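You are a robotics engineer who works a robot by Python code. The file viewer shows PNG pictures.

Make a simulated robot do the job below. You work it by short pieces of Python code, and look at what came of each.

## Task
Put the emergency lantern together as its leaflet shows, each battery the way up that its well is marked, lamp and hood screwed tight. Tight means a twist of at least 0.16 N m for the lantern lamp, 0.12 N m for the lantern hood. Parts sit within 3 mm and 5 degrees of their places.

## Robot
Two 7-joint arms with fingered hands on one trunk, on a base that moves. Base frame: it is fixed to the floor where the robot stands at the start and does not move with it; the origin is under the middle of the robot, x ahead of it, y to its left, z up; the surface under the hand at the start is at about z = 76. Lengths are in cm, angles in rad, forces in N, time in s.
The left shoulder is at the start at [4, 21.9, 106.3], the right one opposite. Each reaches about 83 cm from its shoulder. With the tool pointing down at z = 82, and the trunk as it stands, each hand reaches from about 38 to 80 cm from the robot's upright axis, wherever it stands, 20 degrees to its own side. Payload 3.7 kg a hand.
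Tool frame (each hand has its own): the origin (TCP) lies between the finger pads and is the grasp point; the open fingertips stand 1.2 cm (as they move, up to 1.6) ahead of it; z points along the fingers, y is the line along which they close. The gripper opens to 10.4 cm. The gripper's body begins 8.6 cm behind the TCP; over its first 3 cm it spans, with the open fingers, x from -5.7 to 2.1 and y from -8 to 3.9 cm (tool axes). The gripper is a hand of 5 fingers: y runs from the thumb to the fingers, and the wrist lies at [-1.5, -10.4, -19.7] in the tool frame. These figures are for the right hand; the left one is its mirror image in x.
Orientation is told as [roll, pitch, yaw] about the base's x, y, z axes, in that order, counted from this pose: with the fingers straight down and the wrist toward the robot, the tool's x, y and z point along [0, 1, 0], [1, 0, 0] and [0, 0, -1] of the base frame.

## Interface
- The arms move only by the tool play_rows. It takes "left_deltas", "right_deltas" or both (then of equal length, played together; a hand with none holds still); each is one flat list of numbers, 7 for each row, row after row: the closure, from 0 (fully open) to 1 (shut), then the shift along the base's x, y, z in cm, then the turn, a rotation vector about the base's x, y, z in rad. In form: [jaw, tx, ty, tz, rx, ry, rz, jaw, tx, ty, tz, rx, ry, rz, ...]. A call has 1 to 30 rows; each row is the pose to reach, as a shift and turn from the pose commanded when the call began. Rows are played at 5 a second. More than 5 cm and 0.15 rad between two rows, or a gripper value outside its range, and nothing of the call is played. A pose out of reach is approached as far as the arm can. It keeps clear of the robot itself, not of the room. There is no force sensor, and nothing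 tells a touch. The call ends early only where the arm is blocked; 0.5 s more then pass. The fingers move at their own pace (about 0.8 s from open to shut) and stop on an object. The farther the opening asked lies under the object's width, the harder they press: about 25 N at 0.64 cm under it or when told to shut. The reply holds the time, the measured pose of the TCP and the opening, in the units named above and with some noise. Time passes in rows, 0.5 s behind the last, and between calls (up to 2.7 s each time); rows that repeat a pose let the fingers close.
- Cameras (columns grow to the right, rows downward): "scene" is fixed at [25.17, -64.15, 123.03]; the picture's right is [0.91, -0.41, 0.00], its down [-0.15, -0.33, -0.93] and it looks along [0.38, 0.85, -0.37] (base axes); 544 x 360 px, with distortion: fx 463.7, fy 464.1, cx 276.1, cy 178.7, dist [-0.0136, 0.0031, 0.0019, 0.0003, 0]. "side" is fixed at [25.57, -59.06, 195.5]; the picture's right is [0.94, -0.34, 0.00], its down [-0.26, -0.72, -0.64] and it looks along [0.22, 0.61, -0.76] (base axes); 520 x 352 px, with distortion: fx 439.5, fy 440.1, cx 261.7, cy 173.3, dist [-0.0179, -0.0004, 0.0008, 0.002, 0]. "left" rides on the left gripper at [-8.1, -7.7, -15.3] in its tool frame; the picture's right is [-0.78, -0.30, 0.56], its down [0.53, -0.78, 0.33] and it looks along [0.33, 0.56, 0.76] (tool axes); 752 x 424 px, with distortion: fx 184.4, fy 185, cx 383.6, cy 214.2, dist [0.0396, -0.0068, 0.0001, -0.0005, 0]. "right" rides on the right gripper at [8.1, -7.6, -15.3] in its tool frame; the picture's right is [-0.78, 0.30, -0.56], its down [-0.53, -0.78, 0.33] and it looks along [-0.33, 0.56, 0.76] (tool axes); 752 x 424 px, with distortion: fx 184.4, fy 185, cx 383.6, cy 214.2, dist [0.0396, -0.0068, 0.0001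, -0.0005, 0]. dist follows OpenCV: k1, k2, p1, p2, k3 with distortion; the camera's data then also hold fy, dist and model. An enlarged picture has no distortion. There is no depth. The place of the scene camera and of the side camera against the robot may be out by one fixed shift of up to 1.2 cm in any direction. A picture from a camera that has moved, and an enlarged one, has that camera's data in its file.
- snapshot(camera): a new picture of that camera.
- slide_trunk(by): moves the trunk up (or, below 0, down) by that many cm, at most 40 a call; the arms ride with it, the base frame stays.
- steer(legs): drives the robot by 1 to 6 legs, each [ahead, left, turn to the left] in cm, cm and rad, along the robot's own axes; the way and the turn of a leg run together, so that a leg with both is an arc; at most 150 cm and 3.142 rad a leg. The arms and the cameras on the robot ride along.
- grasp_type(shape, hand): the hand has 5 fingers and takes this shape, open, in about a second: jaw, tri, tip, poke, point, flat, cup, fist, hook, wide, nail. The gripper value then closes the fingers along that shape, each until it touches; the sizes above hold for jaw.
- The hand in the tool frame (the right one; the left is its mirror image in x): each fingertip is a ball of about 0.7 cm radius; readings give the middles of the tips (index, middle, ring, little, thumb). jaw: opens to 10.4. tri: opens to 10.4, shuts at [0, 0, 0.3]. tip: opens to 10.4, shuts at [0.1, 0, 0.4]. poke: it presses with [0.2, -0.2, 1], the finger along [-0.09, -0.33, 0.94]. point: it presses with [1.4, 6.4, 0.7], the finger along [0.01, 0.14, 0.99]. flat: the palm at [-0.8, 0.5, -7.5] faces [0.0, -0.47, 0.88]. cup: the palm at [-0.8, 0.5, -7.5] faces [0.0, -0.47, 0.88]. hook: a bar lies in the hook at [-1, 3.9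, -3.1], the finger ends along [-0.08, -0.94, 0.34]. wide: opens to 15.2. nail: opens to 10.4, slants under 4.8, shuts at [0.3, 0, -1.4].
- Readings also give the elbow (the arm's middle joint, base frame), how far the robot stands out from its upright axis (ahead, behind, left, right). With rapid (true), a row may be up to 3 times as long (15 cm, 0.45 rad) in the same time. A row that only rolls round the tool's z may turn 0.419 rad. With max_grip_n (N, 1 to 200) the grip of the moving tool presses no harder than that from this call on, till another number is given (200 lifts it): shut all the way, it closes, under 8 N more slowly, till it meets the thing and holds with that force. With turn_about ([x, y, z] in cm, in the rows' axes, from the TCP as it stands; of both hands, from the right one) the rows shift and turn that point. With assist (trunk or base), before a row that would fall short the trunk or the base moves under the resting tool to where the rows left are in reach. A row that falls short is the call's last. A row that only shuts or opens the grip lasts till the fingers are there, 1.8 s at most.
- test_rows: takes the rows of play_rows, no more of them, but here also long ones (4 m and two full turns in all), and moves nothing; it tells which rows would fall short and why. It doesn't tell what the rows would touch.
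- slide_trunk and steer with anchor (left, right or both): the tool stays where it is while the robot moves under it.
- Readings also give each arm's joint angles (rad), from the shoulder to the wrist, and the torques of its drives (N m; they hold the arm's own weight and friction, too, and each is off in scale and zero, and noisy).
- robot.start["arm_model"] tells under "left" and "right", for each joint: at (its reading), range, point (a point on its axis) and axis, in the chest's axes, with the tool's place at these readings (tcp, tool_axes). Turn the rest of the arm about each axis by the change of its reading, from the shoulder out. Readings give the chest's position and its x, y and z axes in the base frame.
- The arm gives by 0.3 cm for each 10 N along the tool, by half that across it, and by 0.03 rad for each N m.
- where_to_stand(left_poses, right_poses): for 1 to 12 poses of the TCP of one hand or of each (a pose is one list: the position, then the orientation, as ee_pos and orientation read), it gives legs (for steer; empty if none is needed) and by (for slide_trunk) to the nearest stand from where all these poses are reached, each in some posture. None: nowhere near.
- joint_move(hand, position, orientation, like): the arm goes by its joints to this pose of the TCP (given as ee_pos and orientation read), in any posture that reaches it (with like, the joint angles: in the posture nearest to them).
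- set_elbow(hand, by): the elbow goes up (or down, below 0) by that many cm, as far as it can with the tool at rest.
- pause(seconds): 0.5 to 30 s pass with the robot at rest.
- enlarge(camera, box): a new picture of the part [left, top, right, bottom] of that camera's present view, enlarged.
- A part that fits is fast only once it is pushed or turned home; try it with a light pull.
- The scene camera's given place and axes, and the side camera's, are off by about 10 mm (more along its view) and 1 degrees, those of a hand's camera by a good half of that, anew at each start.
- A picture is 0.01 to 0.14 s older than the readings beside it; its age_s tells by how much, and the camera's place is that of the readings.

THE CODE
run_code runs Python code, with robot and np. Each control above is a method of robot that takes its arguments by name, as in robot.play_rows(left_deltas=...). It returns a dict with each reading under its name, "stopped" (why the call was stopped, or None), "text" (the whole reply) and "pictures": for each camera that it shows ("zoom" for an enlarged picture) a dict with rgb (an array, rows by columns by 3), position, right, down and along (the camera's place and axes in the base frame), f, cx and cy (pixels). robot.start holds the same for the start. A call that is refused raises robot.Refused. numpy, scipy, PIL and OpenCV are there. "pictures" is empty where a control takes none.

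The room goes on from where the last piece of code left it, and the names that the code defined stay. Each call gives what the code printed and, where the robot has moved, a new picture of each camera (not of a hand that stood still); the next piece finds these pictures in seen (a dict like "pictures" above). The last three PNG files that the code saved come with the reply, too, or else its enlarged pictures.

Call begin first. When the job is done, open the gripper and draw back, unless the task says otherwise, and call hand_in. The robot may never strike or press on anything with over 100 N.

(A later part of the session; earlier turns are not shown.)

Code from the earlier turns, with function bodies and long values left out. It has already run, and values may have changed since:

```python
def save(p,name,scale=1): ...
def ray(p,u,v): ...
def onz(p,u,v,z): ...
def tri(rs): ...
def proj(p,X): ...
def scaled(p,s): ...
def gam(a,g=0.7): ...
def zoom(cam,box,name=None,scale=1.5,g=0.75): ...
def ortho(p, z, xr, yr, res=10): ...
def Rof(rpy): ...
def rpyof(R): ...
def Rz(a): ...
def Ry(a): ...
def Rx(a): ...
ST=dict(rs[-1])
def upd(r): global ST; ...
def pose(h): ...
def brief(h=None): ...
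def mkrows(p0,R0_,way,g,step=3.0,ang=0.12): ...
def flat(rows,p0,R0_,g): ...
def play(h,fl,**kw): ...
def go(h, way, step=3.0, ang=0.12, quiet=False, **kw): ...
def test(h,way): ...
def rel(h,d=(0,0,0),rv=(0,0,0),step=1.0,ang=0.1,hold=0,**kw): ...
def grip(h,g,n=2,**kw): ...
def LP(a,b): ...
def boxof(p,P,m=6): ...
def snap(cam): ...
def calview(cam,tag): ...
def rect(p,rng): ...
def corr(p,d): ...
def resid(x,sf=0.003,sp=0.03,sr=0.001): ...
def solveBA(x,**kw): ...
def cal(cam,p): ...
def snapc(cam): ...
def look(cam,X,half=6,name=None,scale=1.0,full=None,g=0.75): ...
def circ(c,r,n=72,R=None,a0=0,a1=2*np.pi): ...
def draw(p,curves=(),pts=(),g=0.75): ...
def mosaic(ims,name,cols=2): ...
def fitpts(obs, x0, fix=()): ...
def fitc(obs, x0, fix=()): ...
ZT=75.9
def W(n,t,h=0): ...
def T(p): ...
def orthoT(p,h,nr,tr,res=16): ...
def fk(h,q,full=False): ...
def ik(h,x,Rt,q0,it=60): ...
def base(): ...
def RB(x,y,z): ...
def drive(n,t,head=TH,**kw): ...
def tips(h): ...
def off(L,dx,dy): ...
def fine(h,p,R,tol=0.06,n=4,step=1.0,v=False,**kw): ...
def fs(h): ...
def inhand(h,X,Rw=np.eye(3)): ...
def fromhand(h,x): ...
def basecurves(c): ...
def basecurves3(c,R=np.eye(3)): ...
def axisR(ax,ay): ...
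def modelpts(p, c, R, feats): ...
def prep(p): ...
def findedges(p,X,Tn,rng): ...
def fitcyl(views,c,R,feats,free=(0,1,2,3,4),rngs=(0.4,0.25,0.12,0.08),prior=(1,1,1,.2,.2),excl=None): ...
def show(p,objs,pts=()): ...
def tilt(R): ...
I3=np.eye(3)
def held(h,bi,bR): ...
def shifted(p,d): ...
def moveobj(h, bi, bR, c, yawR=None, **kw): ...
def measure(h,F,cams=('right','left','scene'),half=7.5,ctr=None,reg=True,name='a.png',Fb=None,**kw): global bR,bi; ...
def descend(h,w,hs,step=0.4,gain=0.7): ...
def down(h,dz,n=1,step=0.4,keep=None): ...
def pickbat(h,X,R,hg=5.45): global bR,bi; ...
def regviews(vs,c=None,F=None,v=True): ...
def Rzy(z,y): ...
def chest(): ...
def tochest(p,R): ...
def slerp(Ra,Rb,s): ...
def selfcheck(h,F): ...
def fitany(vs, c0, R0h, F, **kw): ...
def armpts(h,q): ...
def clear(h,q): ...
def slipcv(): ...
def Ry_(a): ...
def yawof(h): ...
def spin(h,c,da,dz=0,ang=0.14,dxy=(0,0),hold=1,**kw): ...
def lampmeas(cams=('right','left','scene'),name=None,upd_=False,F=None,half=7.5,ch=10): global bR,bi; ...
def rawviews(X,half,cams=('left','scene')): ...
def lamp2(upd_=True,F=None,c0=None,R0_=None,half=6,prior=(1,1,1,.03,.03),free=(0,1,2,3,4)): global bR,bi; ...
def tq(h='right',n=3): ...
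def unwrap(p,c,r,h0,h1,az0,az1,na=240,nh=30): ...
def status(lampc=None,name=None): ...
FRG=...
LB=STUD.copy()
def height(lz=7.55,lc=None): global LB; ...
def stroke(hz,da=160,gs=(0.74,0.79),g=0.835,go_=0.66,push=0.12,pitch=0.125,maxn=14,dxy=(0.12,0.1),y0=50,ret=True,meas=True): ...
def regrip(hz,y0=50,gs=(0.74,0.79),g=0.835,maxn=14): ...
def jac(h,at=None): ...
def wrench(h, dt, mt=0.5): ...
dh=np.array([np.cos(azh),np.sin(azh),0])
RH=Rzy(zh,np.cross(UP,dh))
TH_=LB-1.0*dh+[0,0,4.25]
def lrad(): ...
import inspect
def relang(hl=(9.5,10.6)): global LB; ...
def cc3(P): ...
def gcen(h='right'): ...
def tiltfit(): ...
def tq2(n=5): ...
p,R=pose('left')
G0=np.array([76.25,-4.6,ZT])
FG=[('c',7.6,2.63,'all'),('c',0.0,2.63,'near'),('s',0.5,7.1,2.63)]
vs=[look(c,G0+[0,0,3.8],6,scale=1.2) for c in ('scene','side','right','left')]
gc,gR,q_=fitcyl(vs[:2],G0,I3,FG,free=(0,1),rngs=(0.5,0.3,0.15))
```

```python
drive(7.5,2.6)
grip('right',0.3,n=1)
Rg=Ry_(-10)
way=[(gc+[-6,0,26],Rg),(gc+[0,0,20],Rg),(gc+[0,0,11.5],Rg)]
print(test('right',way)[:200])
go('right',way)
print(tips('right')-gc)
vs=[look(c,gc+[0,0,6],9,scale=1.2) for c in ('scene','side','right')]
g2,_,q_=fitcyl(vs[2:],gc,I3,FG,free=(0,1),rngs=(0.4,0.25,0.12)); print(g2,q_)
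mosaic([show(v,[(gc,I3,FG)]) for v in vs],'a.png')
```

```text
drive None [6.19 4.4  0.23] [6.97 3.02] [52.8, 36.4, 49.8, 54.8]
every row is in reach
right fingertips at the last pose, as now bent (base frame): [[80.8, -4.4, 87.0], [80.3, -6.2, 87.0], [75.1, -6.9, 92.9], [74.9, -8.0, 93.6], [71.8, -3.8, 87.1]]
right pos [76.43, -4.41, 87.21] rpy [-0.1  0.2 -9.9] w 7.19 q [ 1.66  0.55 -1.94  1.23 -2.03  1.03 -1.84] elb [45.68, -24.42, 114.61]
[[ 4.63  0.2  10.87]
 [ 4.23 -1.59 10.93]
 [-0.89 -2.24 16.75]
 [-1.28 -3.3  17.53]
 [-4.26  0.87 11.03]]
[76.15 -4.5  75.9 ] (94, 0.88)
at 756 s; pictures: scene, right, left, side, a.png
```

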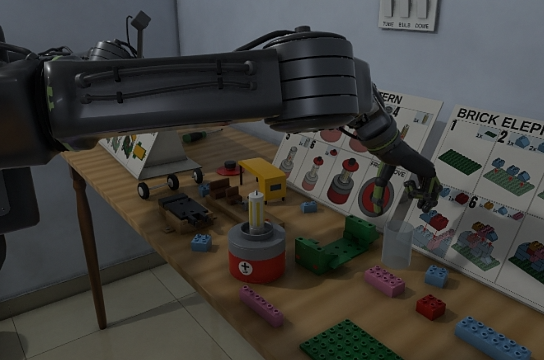

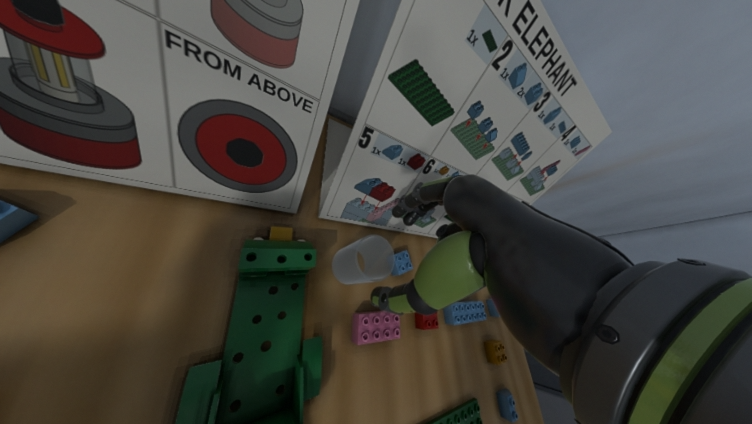

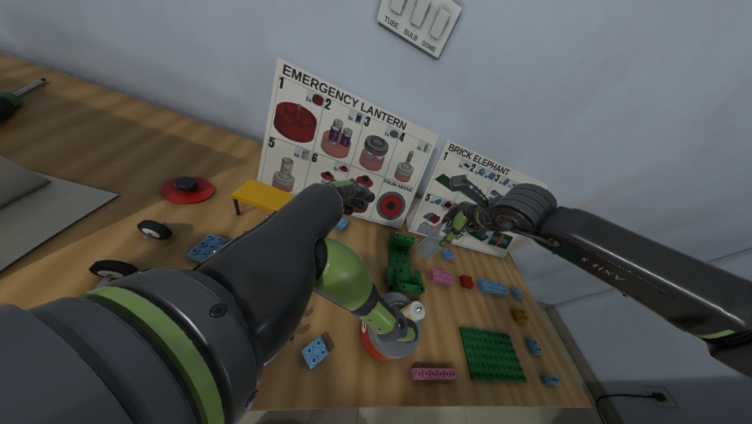

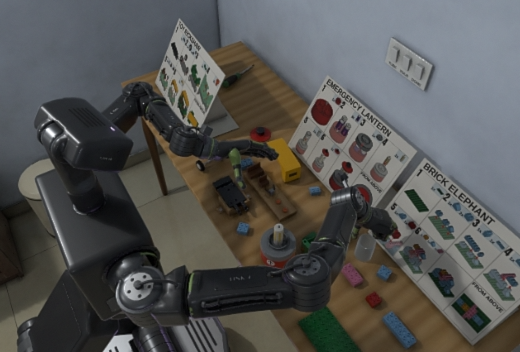

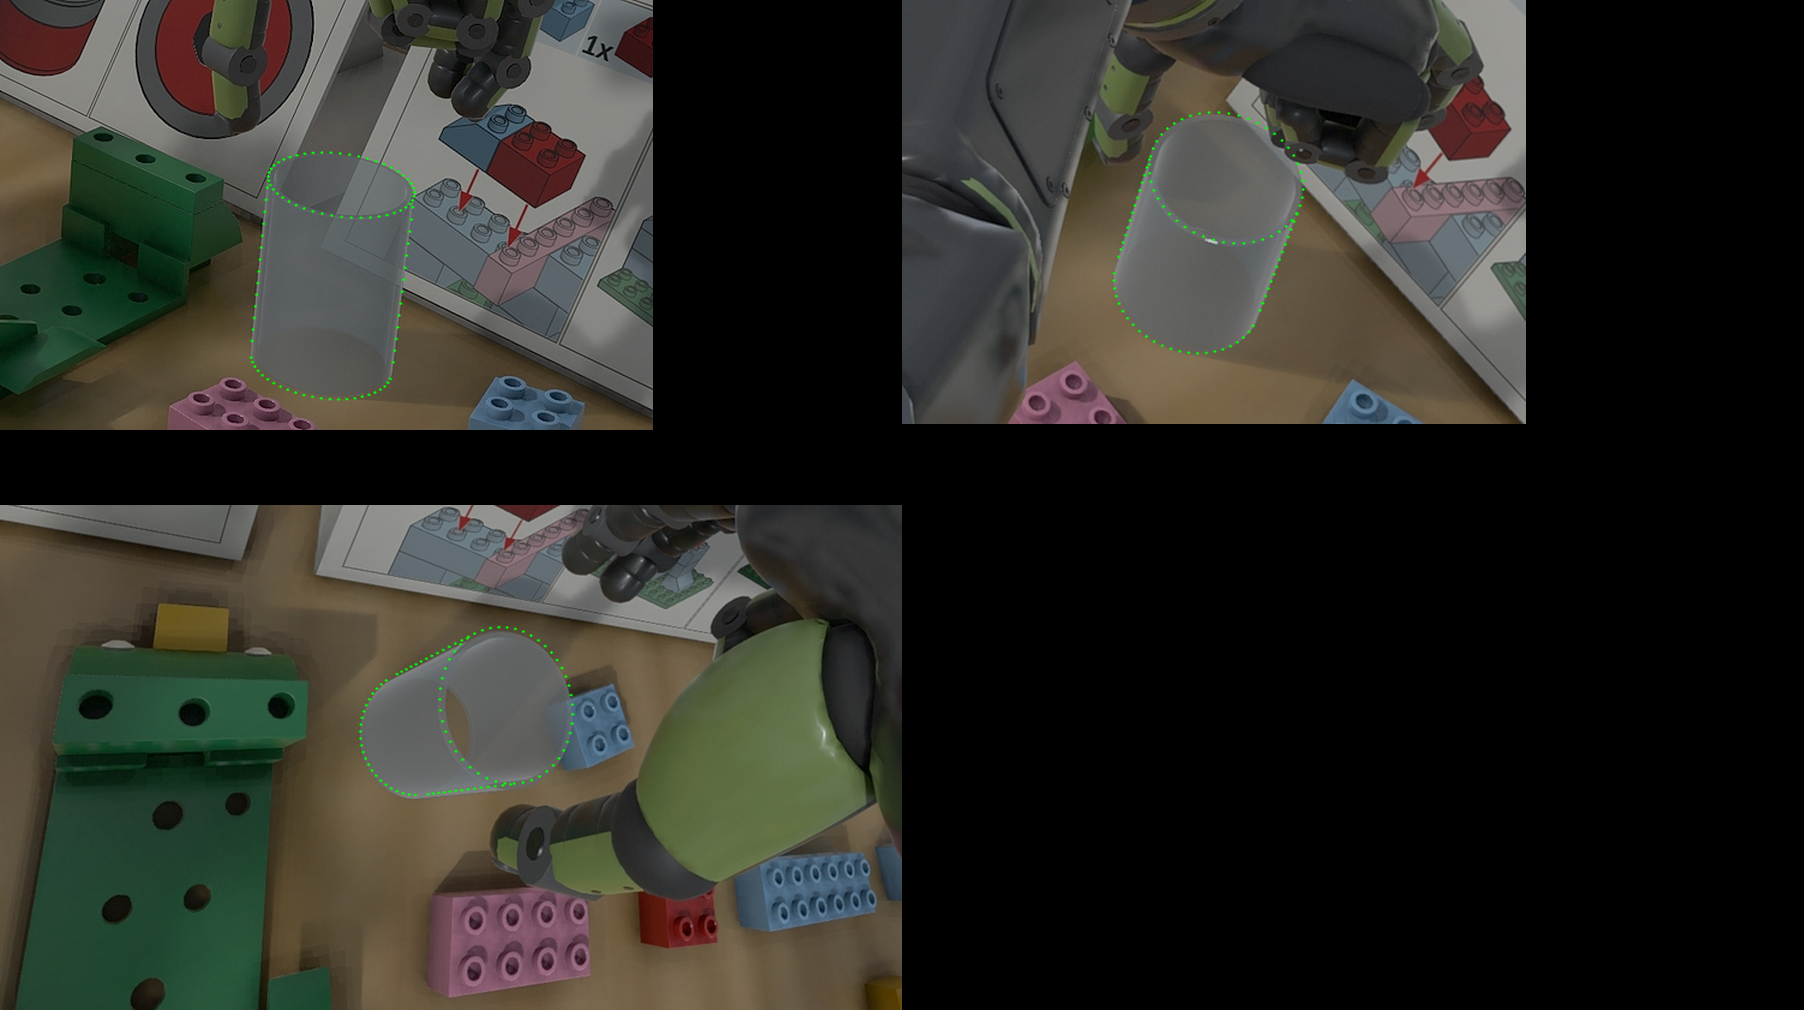

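```python
gc=np.array([76.22,-4.5,ZT])
tg=gc+[0,0,6.05]+0.15*Rg[:,0]
go('right',[(tg+[0,0,2.5],Rg)],step=1.0); fine('right',tg+[0,0,2.3],Rg,n=2,tol=0.1)
rel('right',(0,0,-2.3),step=0.8,hold=1); fine('right',tg,Rg,n=1,tol=0.12)
print(pose('right')[0]-gc, tips('right')-gc)
for g in (0.40,0.45,0.49,0.525):
    grip('right',g,n=2,max_grip_n=8); print(g,ST['right_gripper_width'])
grip('right',0.56,n=3,max_grip_n=8); print(ST['right_gripper_width']); gcen()
vs=[look(c,gc+[0,0,5],7,scale=1.2) for c in ('scene','side','right')]
g2,gR,q_=fitcyl(vs,gc,I3,FG,rngs=(0.4,0.25,0.12)); print(g2,gR[:,2],q_)
mosaic([show(v,[(g2,gR,FG)]) for v in vs],'a.png')
```

```text
right pos [76.1, -4.6, 84.37] rpy [ -0.2  -0.2 -10.1] w 7.19 q [ 1.65  0.53 -2.01  1.22 -2.04  0.98 -1.79] elb [45.86, -23.84, 113.62]
[-0.12  0.08  6.24] [[ 4.39  0.19  5.81]
 [ 3.99 -1.6   5.85]
 [-1.15 -2.28 11.66]
 [-1.55 -3.36 12.43]
 [-4.5   0.88  5.96]]
0.4 6.14
0.45 5.61
0.49 5.26
0.525 5.06
4.67
  grip centre [76.15 -4.56] r 3.12 tool off [-0.13  0.06]
[76.19 -4.64 76.13] [ 0. -0.  1.] (210, 0.71)
at 765 s; pictures: scene, right, side, a.png
```

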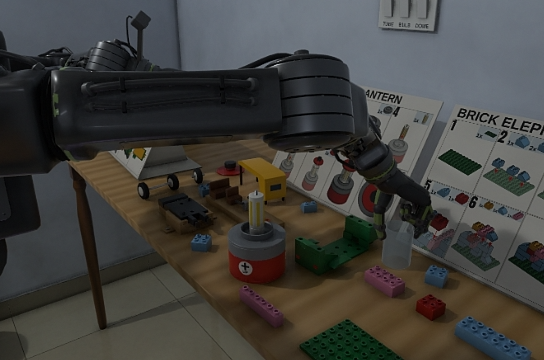

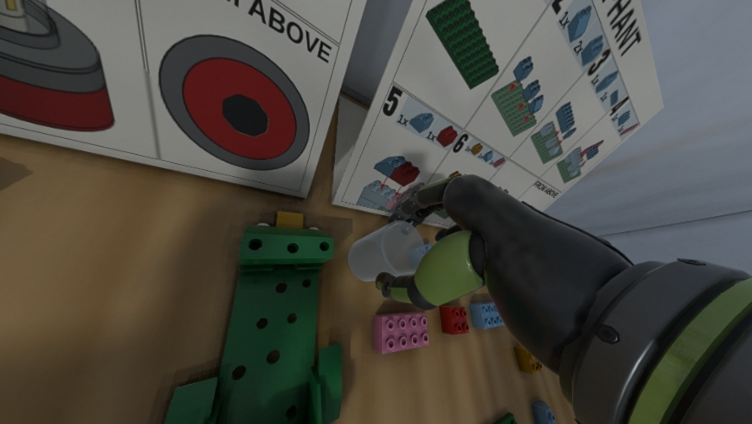

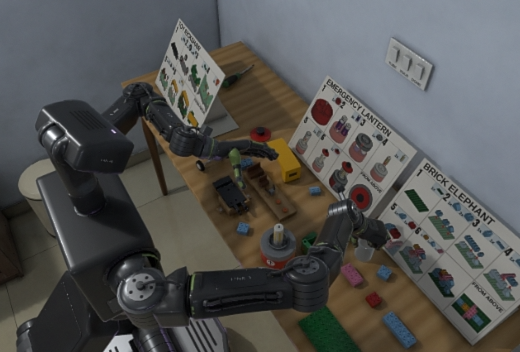

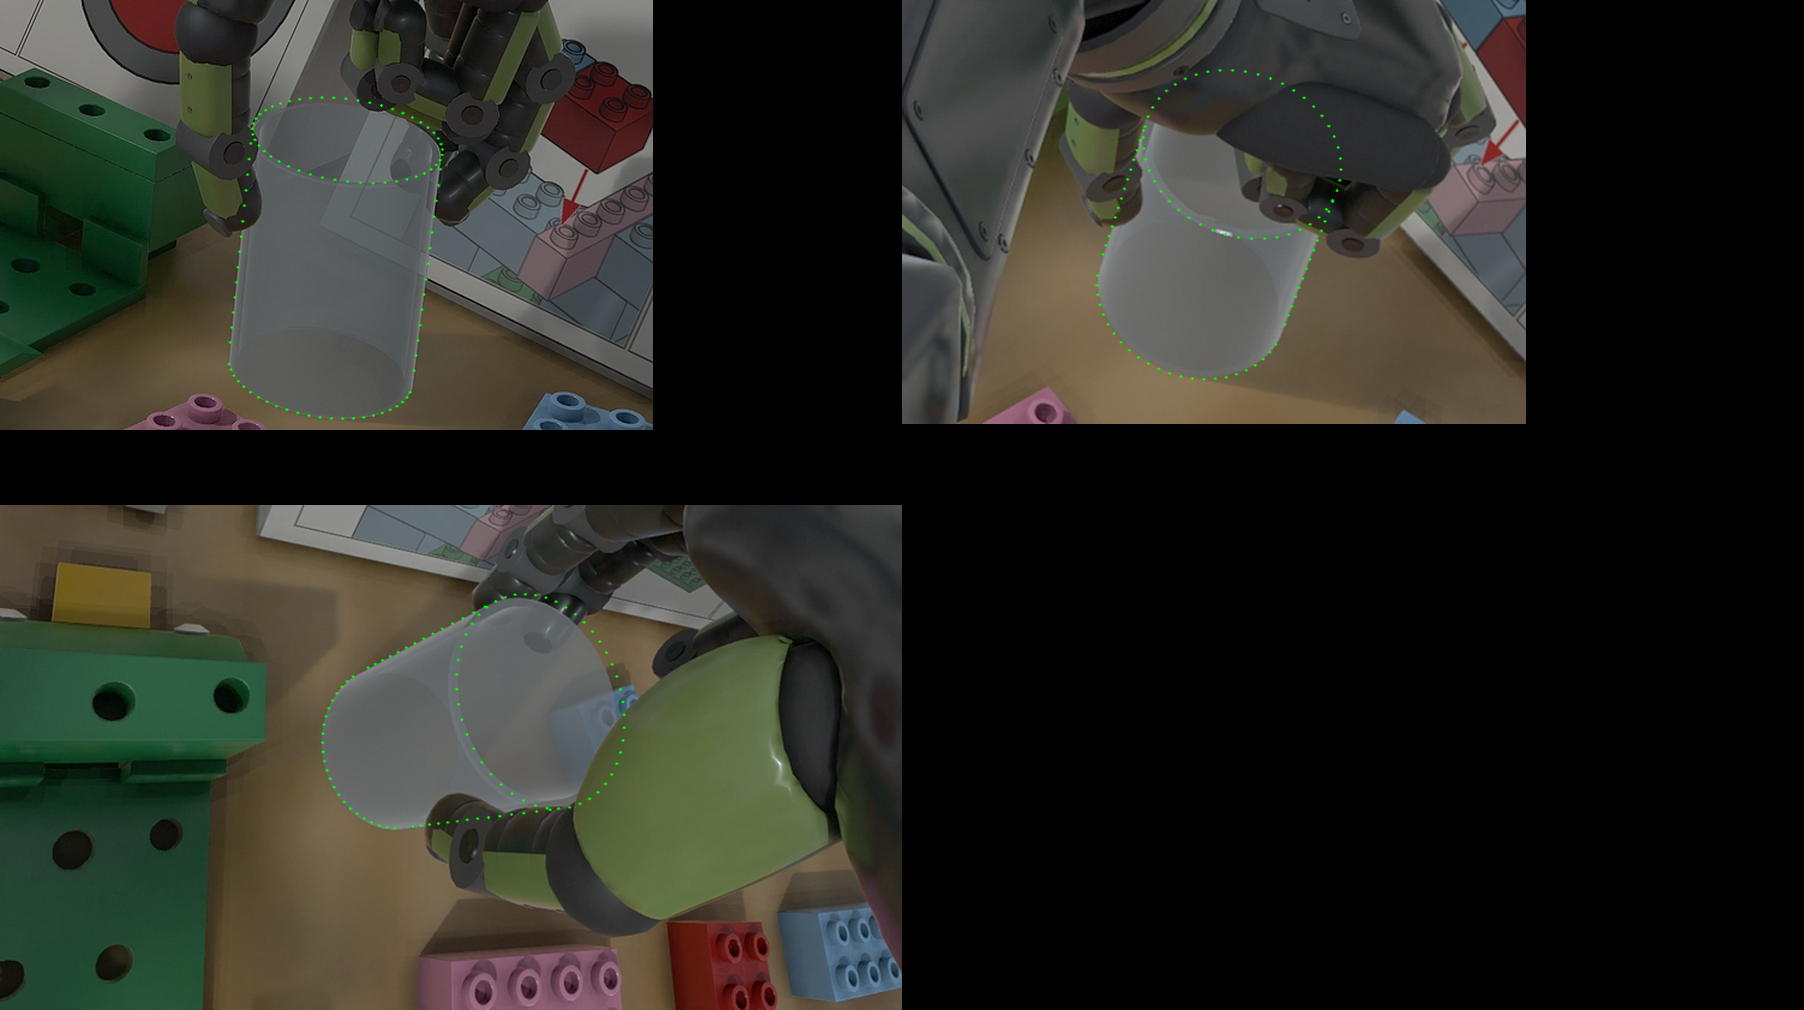

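```python
bi,bR=inhand('right',np.array([76.19,-4.6,ZT]))
rel('right',(0,0,3),step=0.8,hold=2)
c0,R0h=held('right',bi,bR)
vs=[look(c,c0+[0,0,4],7,scale=1.2) for c in ('scene','side','right')]
g2,gR,q_=fitcyl(vs,c0,R0h,FG,rngs=(0.4,0.25,0.12)); print(c0,g2,gR[:,2],q_,ST['right_gripper_width'])
mosaic([show(v,[(g2,gR,FG)]) for v in vs],'a.png')
```

```text
[75.77 -4.69 78.82] [75.96 -4.8  78.92] [0.01 0.02 1.  ] (216, 0.67) 4.7
at 766 s; pictures: scene, right, side, a.png
```

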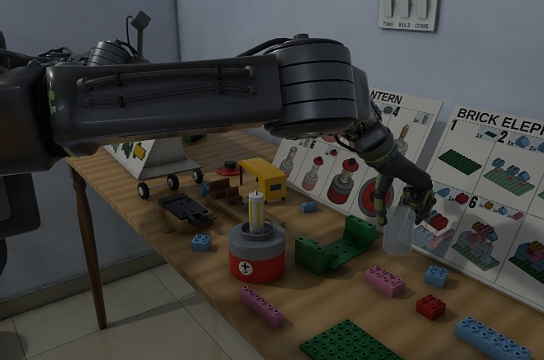

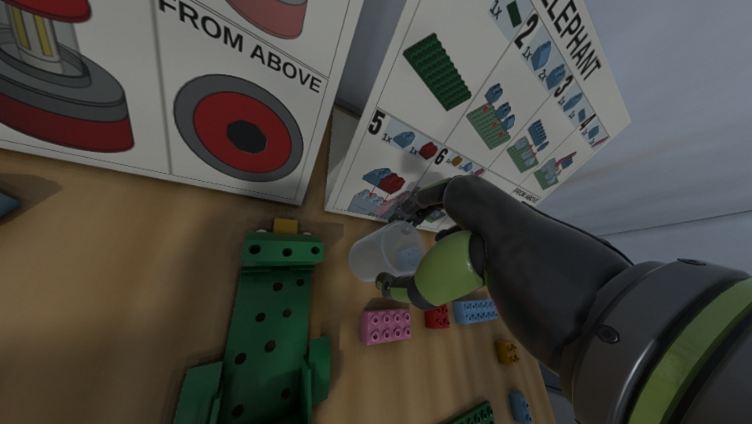

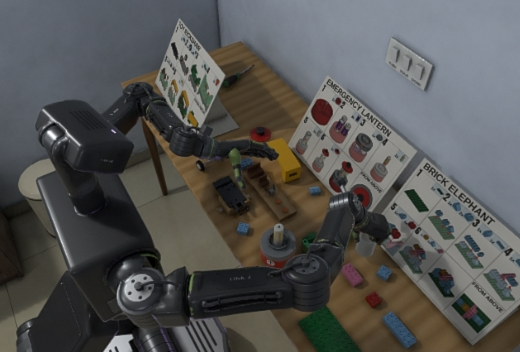

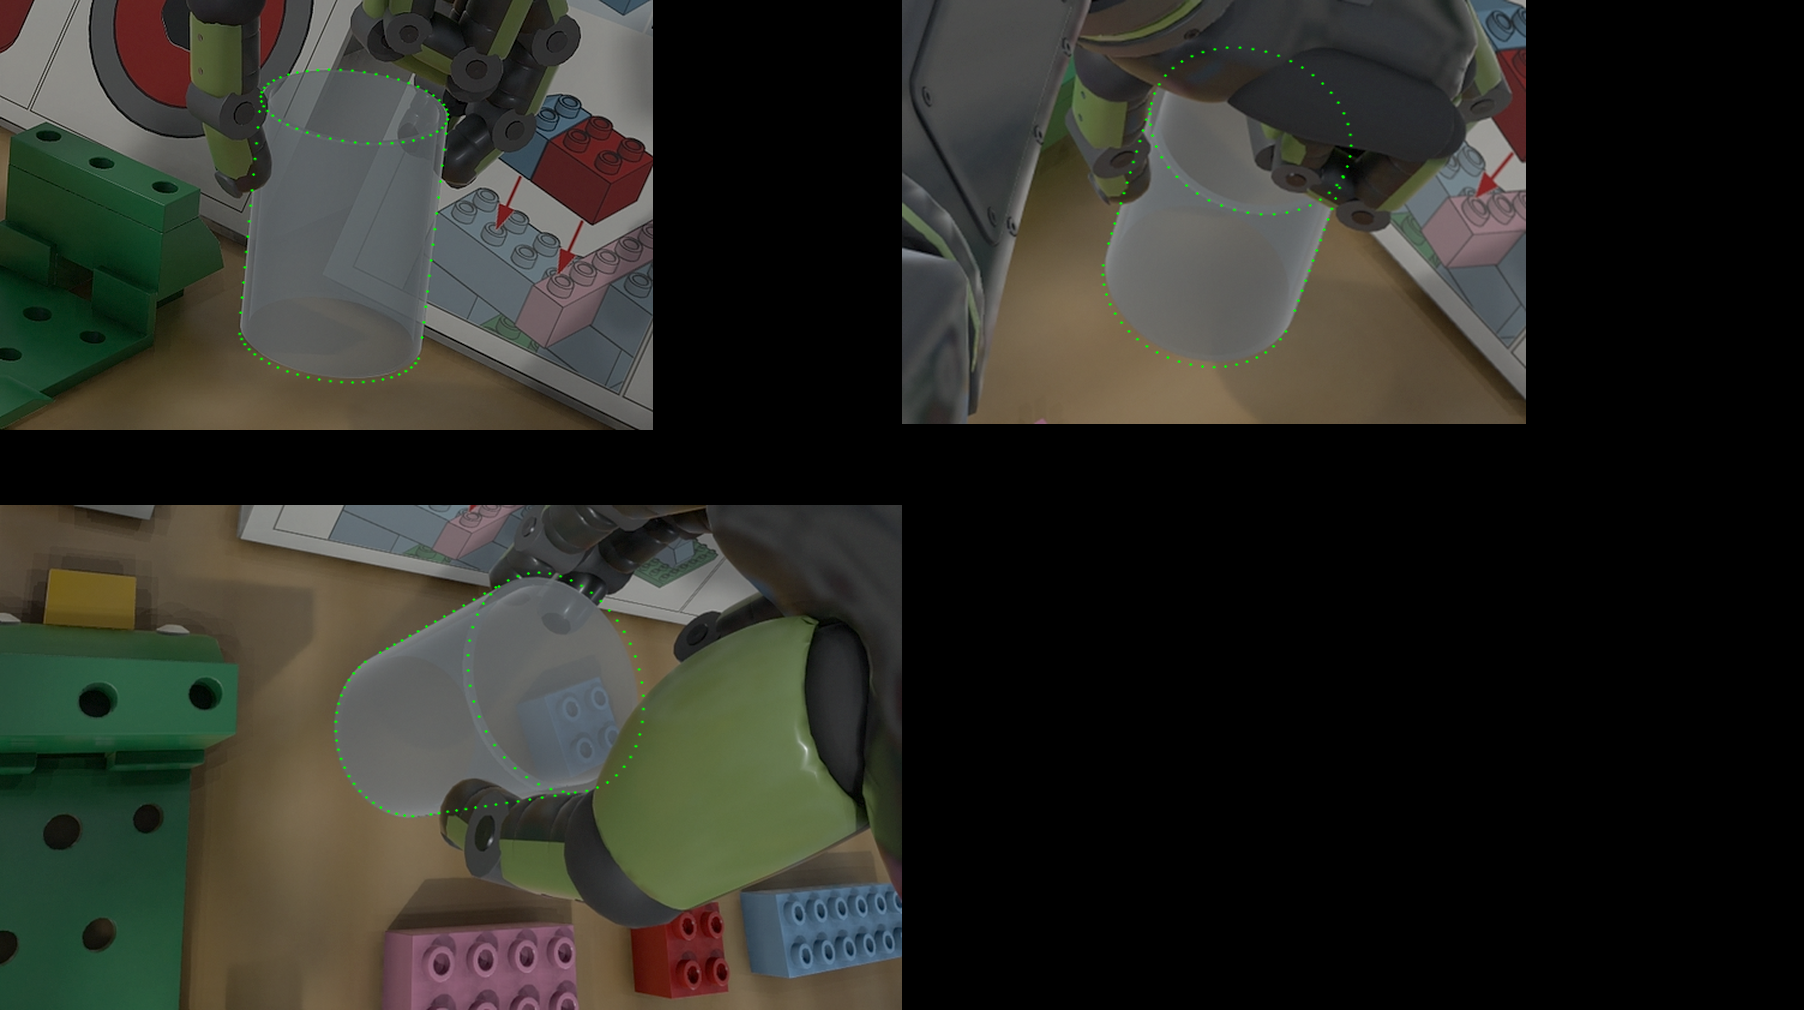

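```python
bi,bR=inhand('right',g2,gR)
way=[(np.array([50,24,ZT+25]),RH),(np.array([50,24,ZT+15]),RH)]
print(test('left',way)[:60]); go('left',way)
p,R=pose('right')
pt,Rt=moveobj('right',bi,bR,LB+[0,0,18.0])
way=[(p+[-1,0,5],R),(np.array([p[0]-4,p[1],pt[2]+0.5]),R),(pt+[0,0,0.5],Rt)]
print(test('right',way)[:60]); go('right',way,step=2.0)
fine('right',pt,Rt,n=2,tol=0.1)
c0,R0h=held('right',bi,bR)
vs=[look(c,LB+[0,0,14],13,scale=1.2) for c in ('scene','side','right','left')]
g2,gR,q_=fitcyl(vs,c0,R0h,FG,rngs=(0.4,0.25,0.12)); print(c0,g2,gR[:,2],q_,ST['right_gripper_width'])
cb,_,qb=fitcyl(vs,LB,I3,FRG,free=(0,1),rngs=(0.4,0.25,0.12)); print(cb,qb)
mosaic([show(v,[(g2,gR,FG),(cb,I3,FRG)]) for v in vs],'a.png')
```

```text
every row is in reach
left fingertips at the last pose, as n
left pos [50.14, 24.24, 90.81] rpy [-59.9   0.1  32. ] w 12.63 q [ 0.94  1.07 -1.35  2.25  0.12 -0.7   2.41] elb [12.83, 56.14, 102.91]
every row is in reach
right fingertips at the last pose, as 
right pos [51.71, 4.08, 100.46] rpy [  1.4  -0.2 -10.1] w 4.7 q [ 2.09  0.54 -1.84  2.11 -1.81  1.56 -1.19] elb [42.54, -25.18, 125.22]
[51.4   4.13 93.94] [51.21  4.19 93.9 ] [ 0.01 -0.03  1.  ] (297, 0.52) 4.81
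[51.46  3.88 75.9 ] (574, 0.49)
at 775 s; pictures: scene, right, left, side, a.png
```

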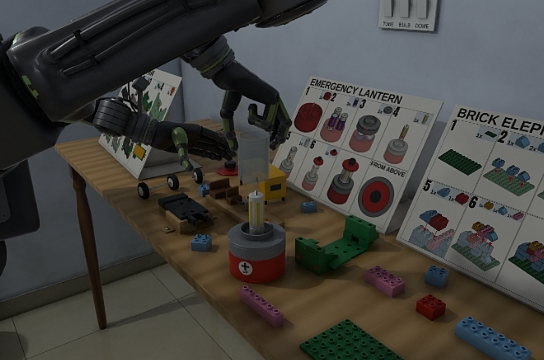

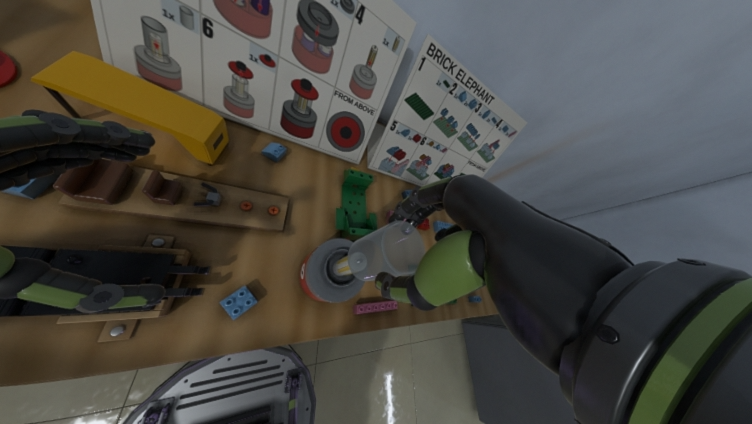

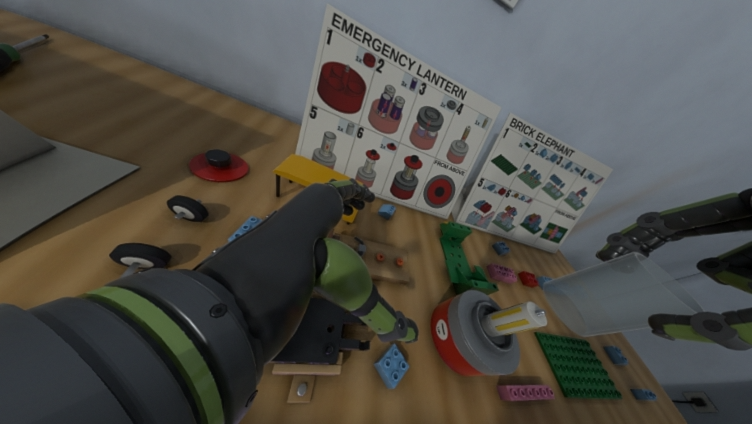

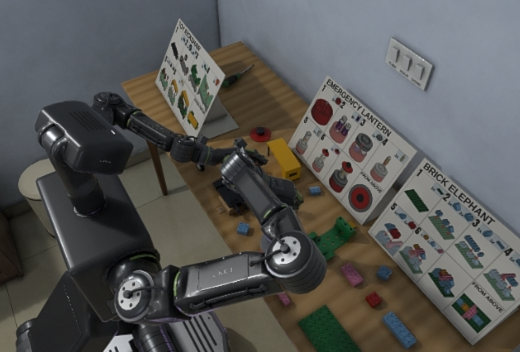

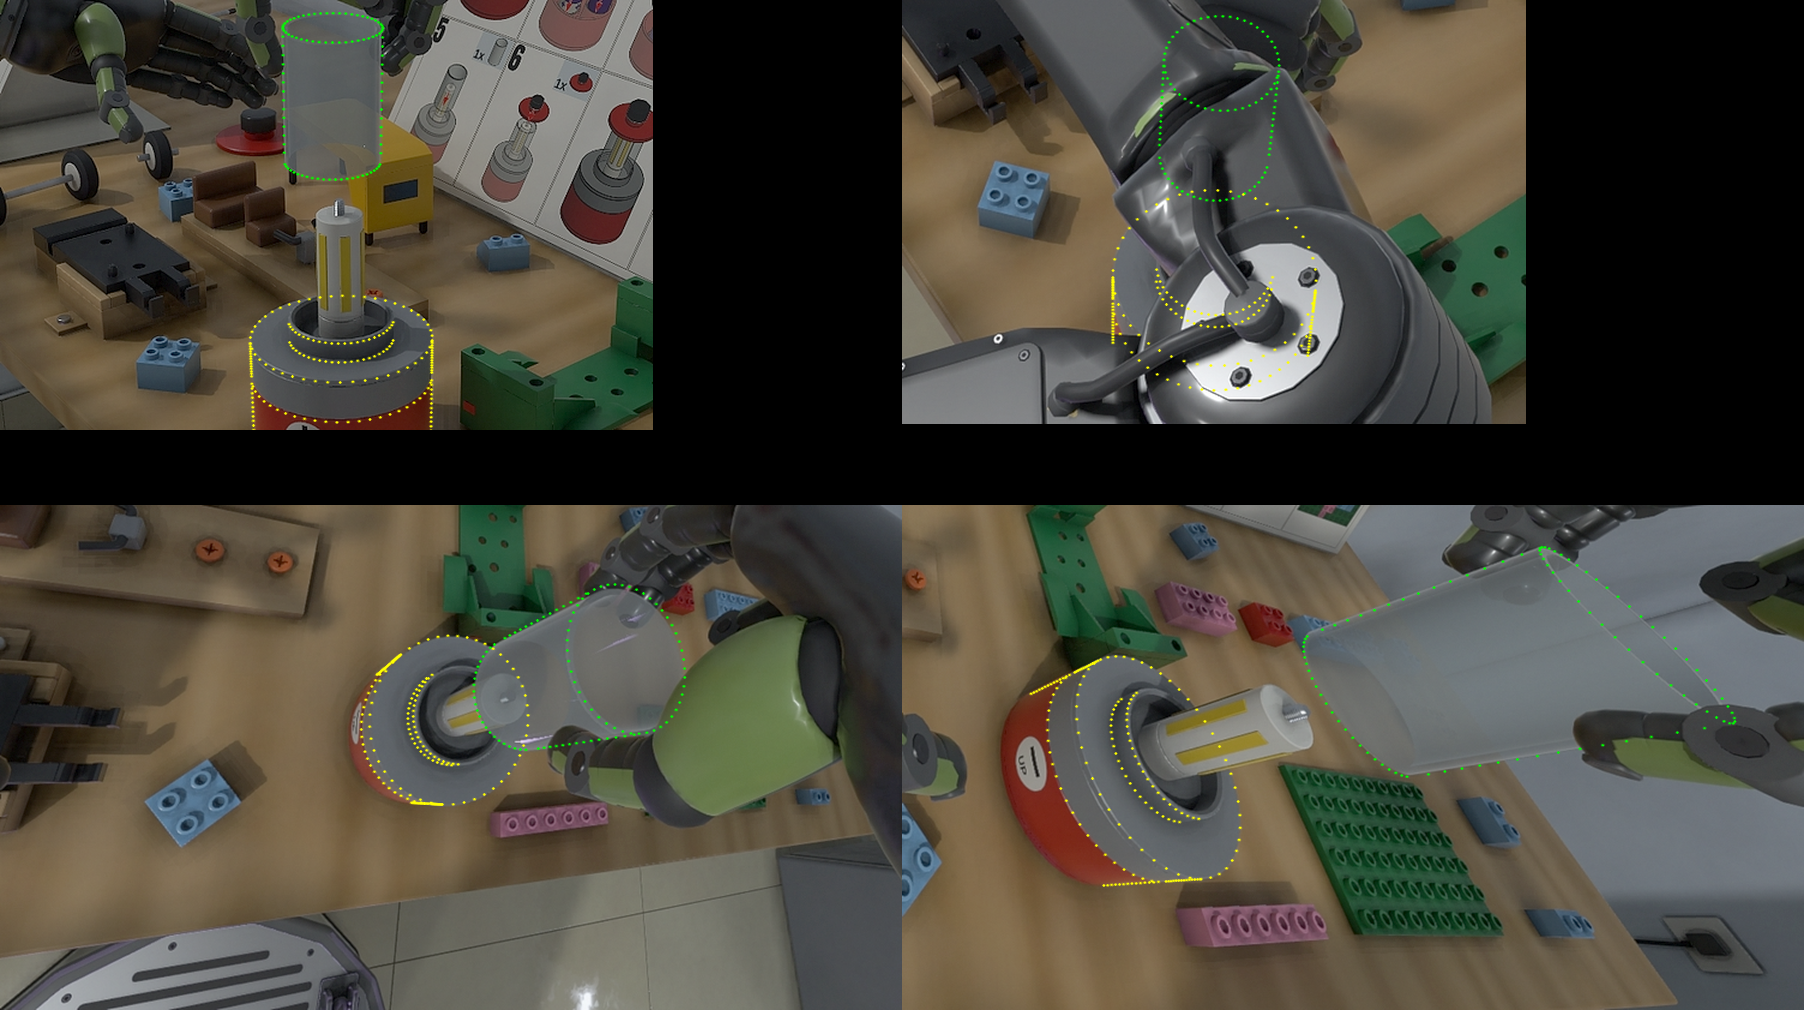

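```python
FG=[('c',7.55,2.63,'all'),('c',0.0,2.63,'near'),('s',0.4,7.0,2.63)]
def gmeas(cams=('scene','left','right'),name='a.png',half=8.5,hc=10.5):
    global bi,bR,LB
    c0,R0h=held('right',bi,bR)
    vs=[look(c,LB+[0,0,hc],half,scale=1.3 if c=='scene' else 1.0) for c in cams]
    LB,_,qb=fitcyl(vs[:2],LB,I3,FRG,free=(0,1),rngs=(0.3,0.2,0.1))
    vs=regviews(vs,c=LB,F=FRG)
    g2,gR,q_=fitcyl(vs,c0,R0h,FG,rngs=(0.3,0.2,0.1,0.06)); print('LB',LB,'pred',c0-LB,'fit',g2-LB,'axis',np.round(gR[:,2]*1000),q_,ST['right_gripper_width'])
    mosaic([show(v,[(g2,gR,FG),(LB,I3,FRG)]) for v in vs],name)
    bi,bR=inhand('right',g2,gR); return g2,gR
g2,gR=gmeas(half=13,hc=14)
pt,Rt=moveobj('right',bi,bR,LB+[0,0,17.0]); fine('right',pt,Rt,n=1,tol=0.1)
descend('right',LB,[14.5,12,10],step=0.8)
g2,gR=gmeas()
```

```text
reg scene [0.1  0.22 0.  ] (161, 0.73)
  reg left [-0.03 -0.04  0.  ] (161, 0.75)
  reg right [-0.08 -0.16  0.  ] (145, 0.66)
LB [51.48  3.95 75.9 ] pred [-0.08  0.18 18.04] fit [-0.25  0.37 18.  ] axis [ 11. -47. 999.] (276, 0.59) 4.81
  h 14.5 obj off [ 0.23 -0.04 14.49] tq [15.31 -1.38  7.51 -3.36 -0.94  0.45 -0.12] w 4.66
  h 12 obj off [-0.16 -0.04 11.93] tq [15.91 -0.66  7.5  -2.9  -0.93  0.46 -0.11] w 4.74
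  h 10 obj off [ 0.01 -0.05  9.96] tq [16.9  -1.04  7.56 -2.76 -0.88  0.52 -0.07] w 4.74
  reg scene [0.09 0.2  0.  ] (147, 0.9)
  reg left [-0.01 -0.01  0.  ] (166, 0.66)
  reg right [-0. -0.  0.] (163, 0.71)
LB [51.47  3.89 75.9 ] pred [0.02 0.01 9.96] fit [-0.1  -0.04  9.99] axis [ -13.   14. 1000.] (277, 0.74) 4.74
at 780 s; pictures: scene, right, side, a.png
```

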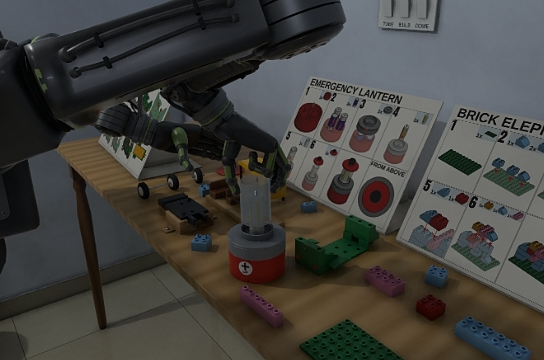

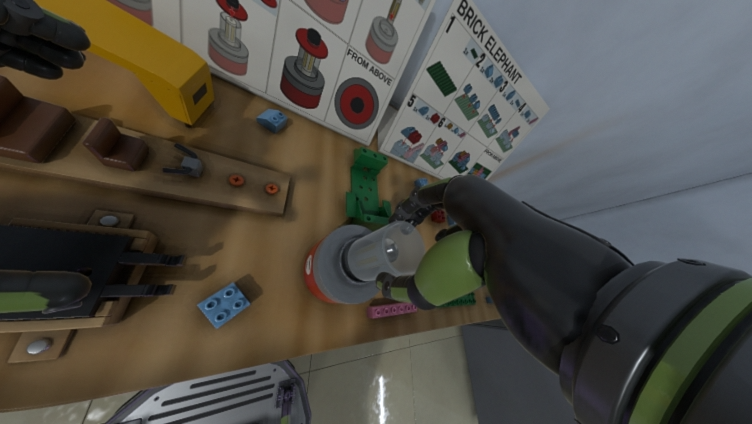

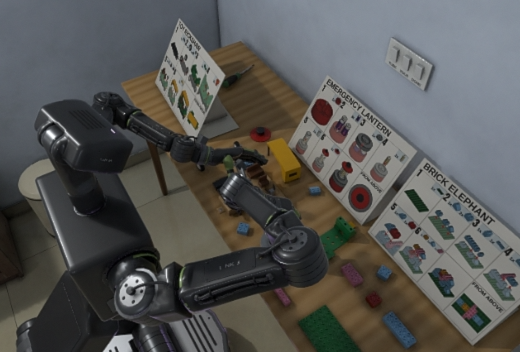

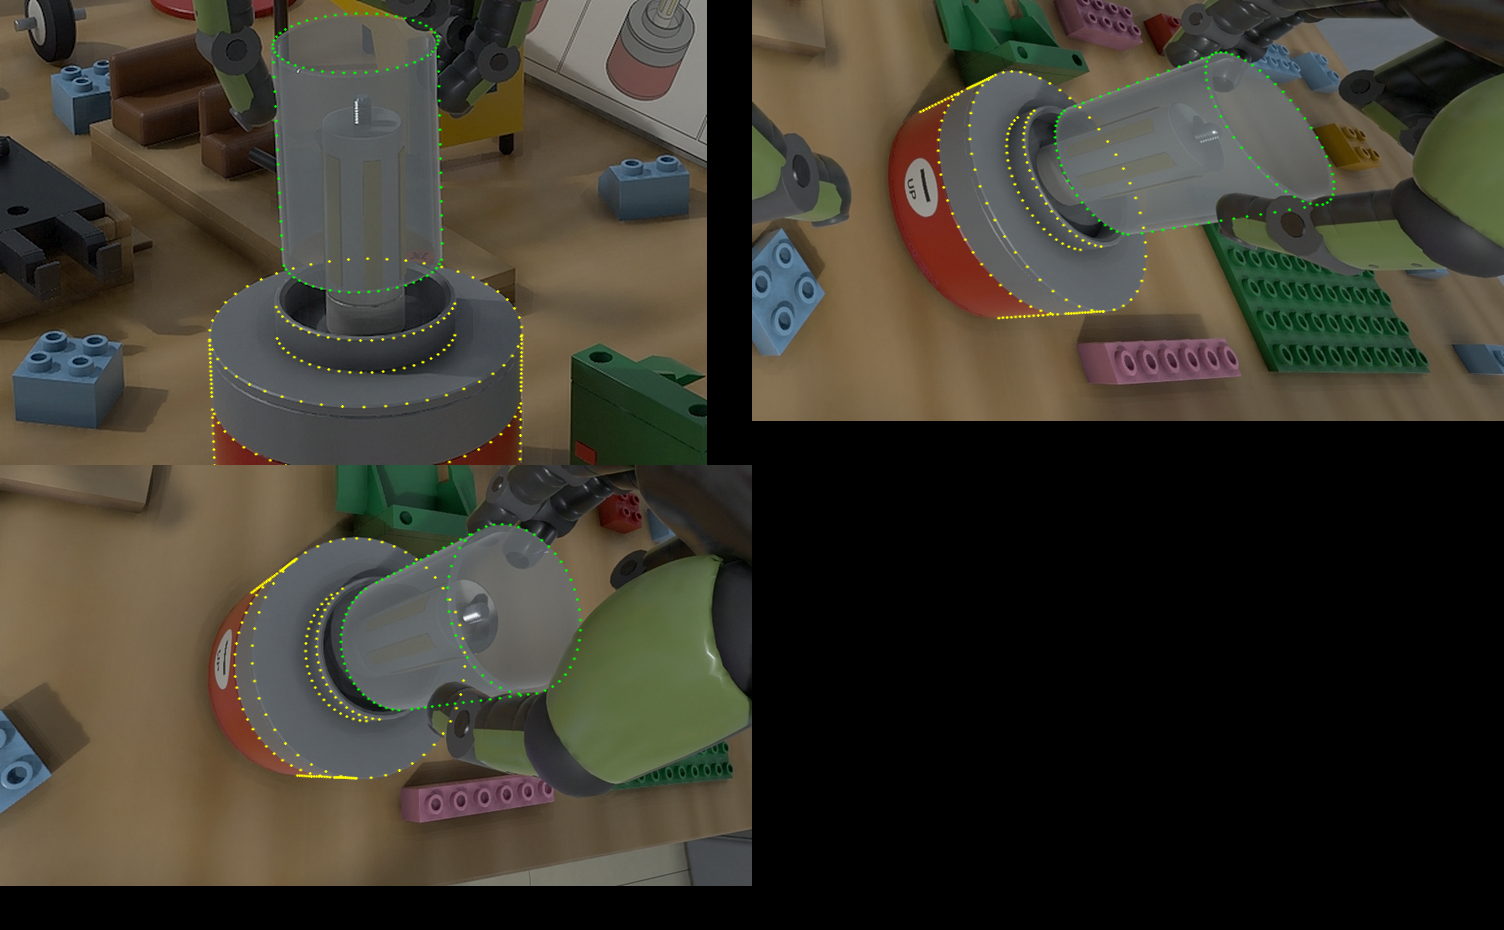

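```python
def corr_move(g2,gR,hz,gain=0.7,step=0.4):
    # relative correction from the vision result only
    p,R=pose('right'); z=gR[:,2]; rv=gain*np.cross(z,[0,0,1.])
    d=np.r_[gain*(LB-g2)[:2],ZT+hz-g2[2]]
    d=d+np.cross(rv,p-g2)
    return rel('right',d,rv,step=step,hold=2)
corr_move(g2,gR,8.8)
g2,gR=gmeas(half=7,hc=10.5)
```

```text
reg scene [0.08 0.16 0.  ] (121, 0.91)
  reg left [-0.01 -0.01  0.  ] (166, 0.59)
  reg right [ 0.09 -0.02  0.  ] (162, 0.91)
LB [51.47  3.9  75.9 ] pred [ 0.   -0.07  8.79] fit [ 0.04 -0.05  8.77] axis [  -9.   13. 1000.] (279, 0.82) 4.74
at 781 s; pictures: scene, right, side, a.png
```

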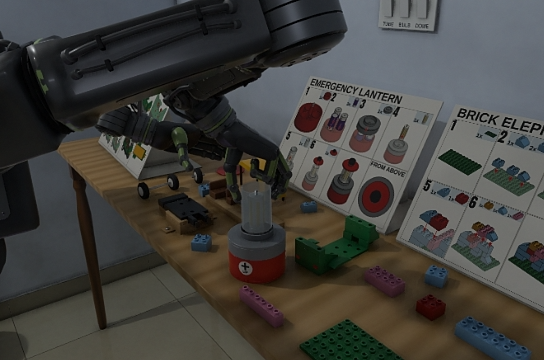

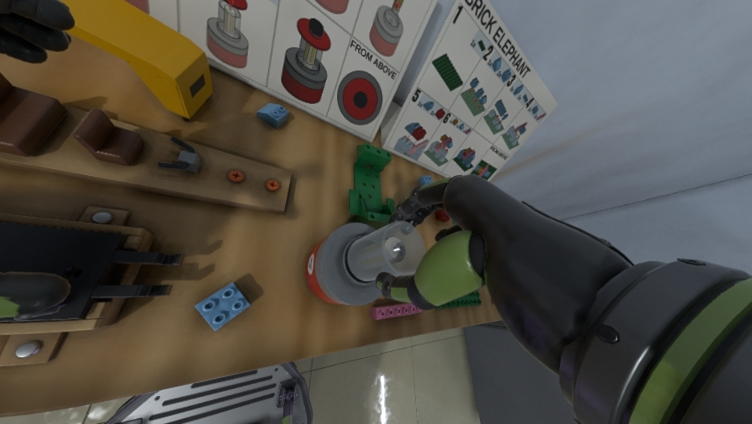

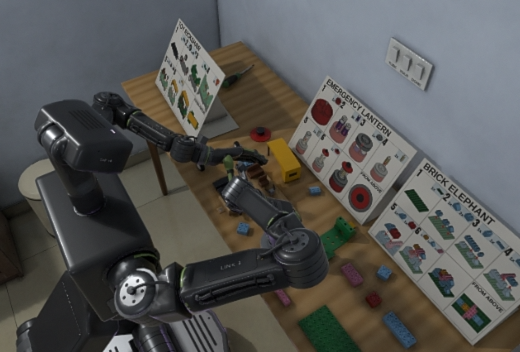

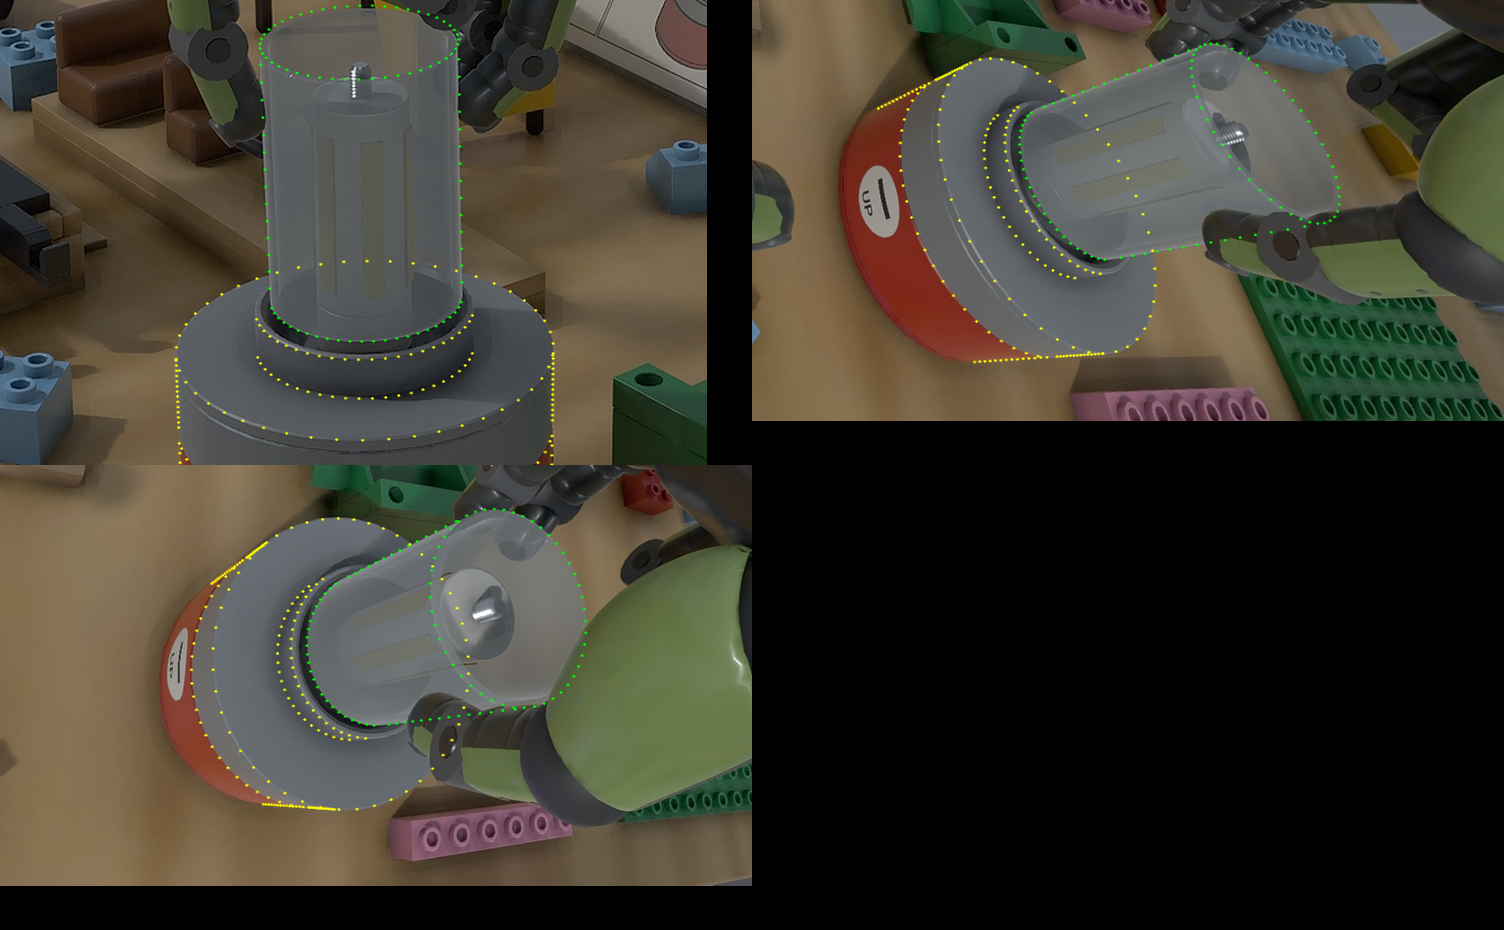

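```python
corr_move(g2,gR,8.55,gain=0.6)
t0=tq('right',2)
FG=[('c',7.55,2.63,'all'),('s',1.5,7.0,2.63)]
for dz in (0.3,0.3,0.3,0.25):
    rel('right',(0,0,-dz),step=0.15,hold=1); t1=tq('right',1); w,_=wrench('right',t1-t0)
    print(held('right',bi,bR)[0]-LB,w[:3],ST['right_gripper_width'])
    if w[2]<-6: break
g2,gR=gmeas(half=7,hc=10.5)
```

```text
[-0.09  0.17  8.39] [ 0.07 -1.08 -0.05] 4.65
[-0.04  0.17  8.01] [-0.25  0.04 -0.18] 4.67
[-0.06  0.12  7.78] [-0.65 -0.76  0.47] 4.76
[-0.01  0.19  7.48] [-0.32 -0.26  0.37] 4.58
  reg scene [0.08 0.16 0.  ] (121, 0.88)
  reg left [-0.01 -0.01  0.  ] (166, 0.7)
  reg right [-0.06  0.07  0.  ] (166, 0.8)
LB [51.45  3.9  75.9 ] pred [0.01 0.19 7.48] fit [ 0.02 -0.06  7.4 ] axis [  10.   18. 1000.] (203, 0.8) 4.58
at 787 s; pictures: scene, right, side, a.png
```

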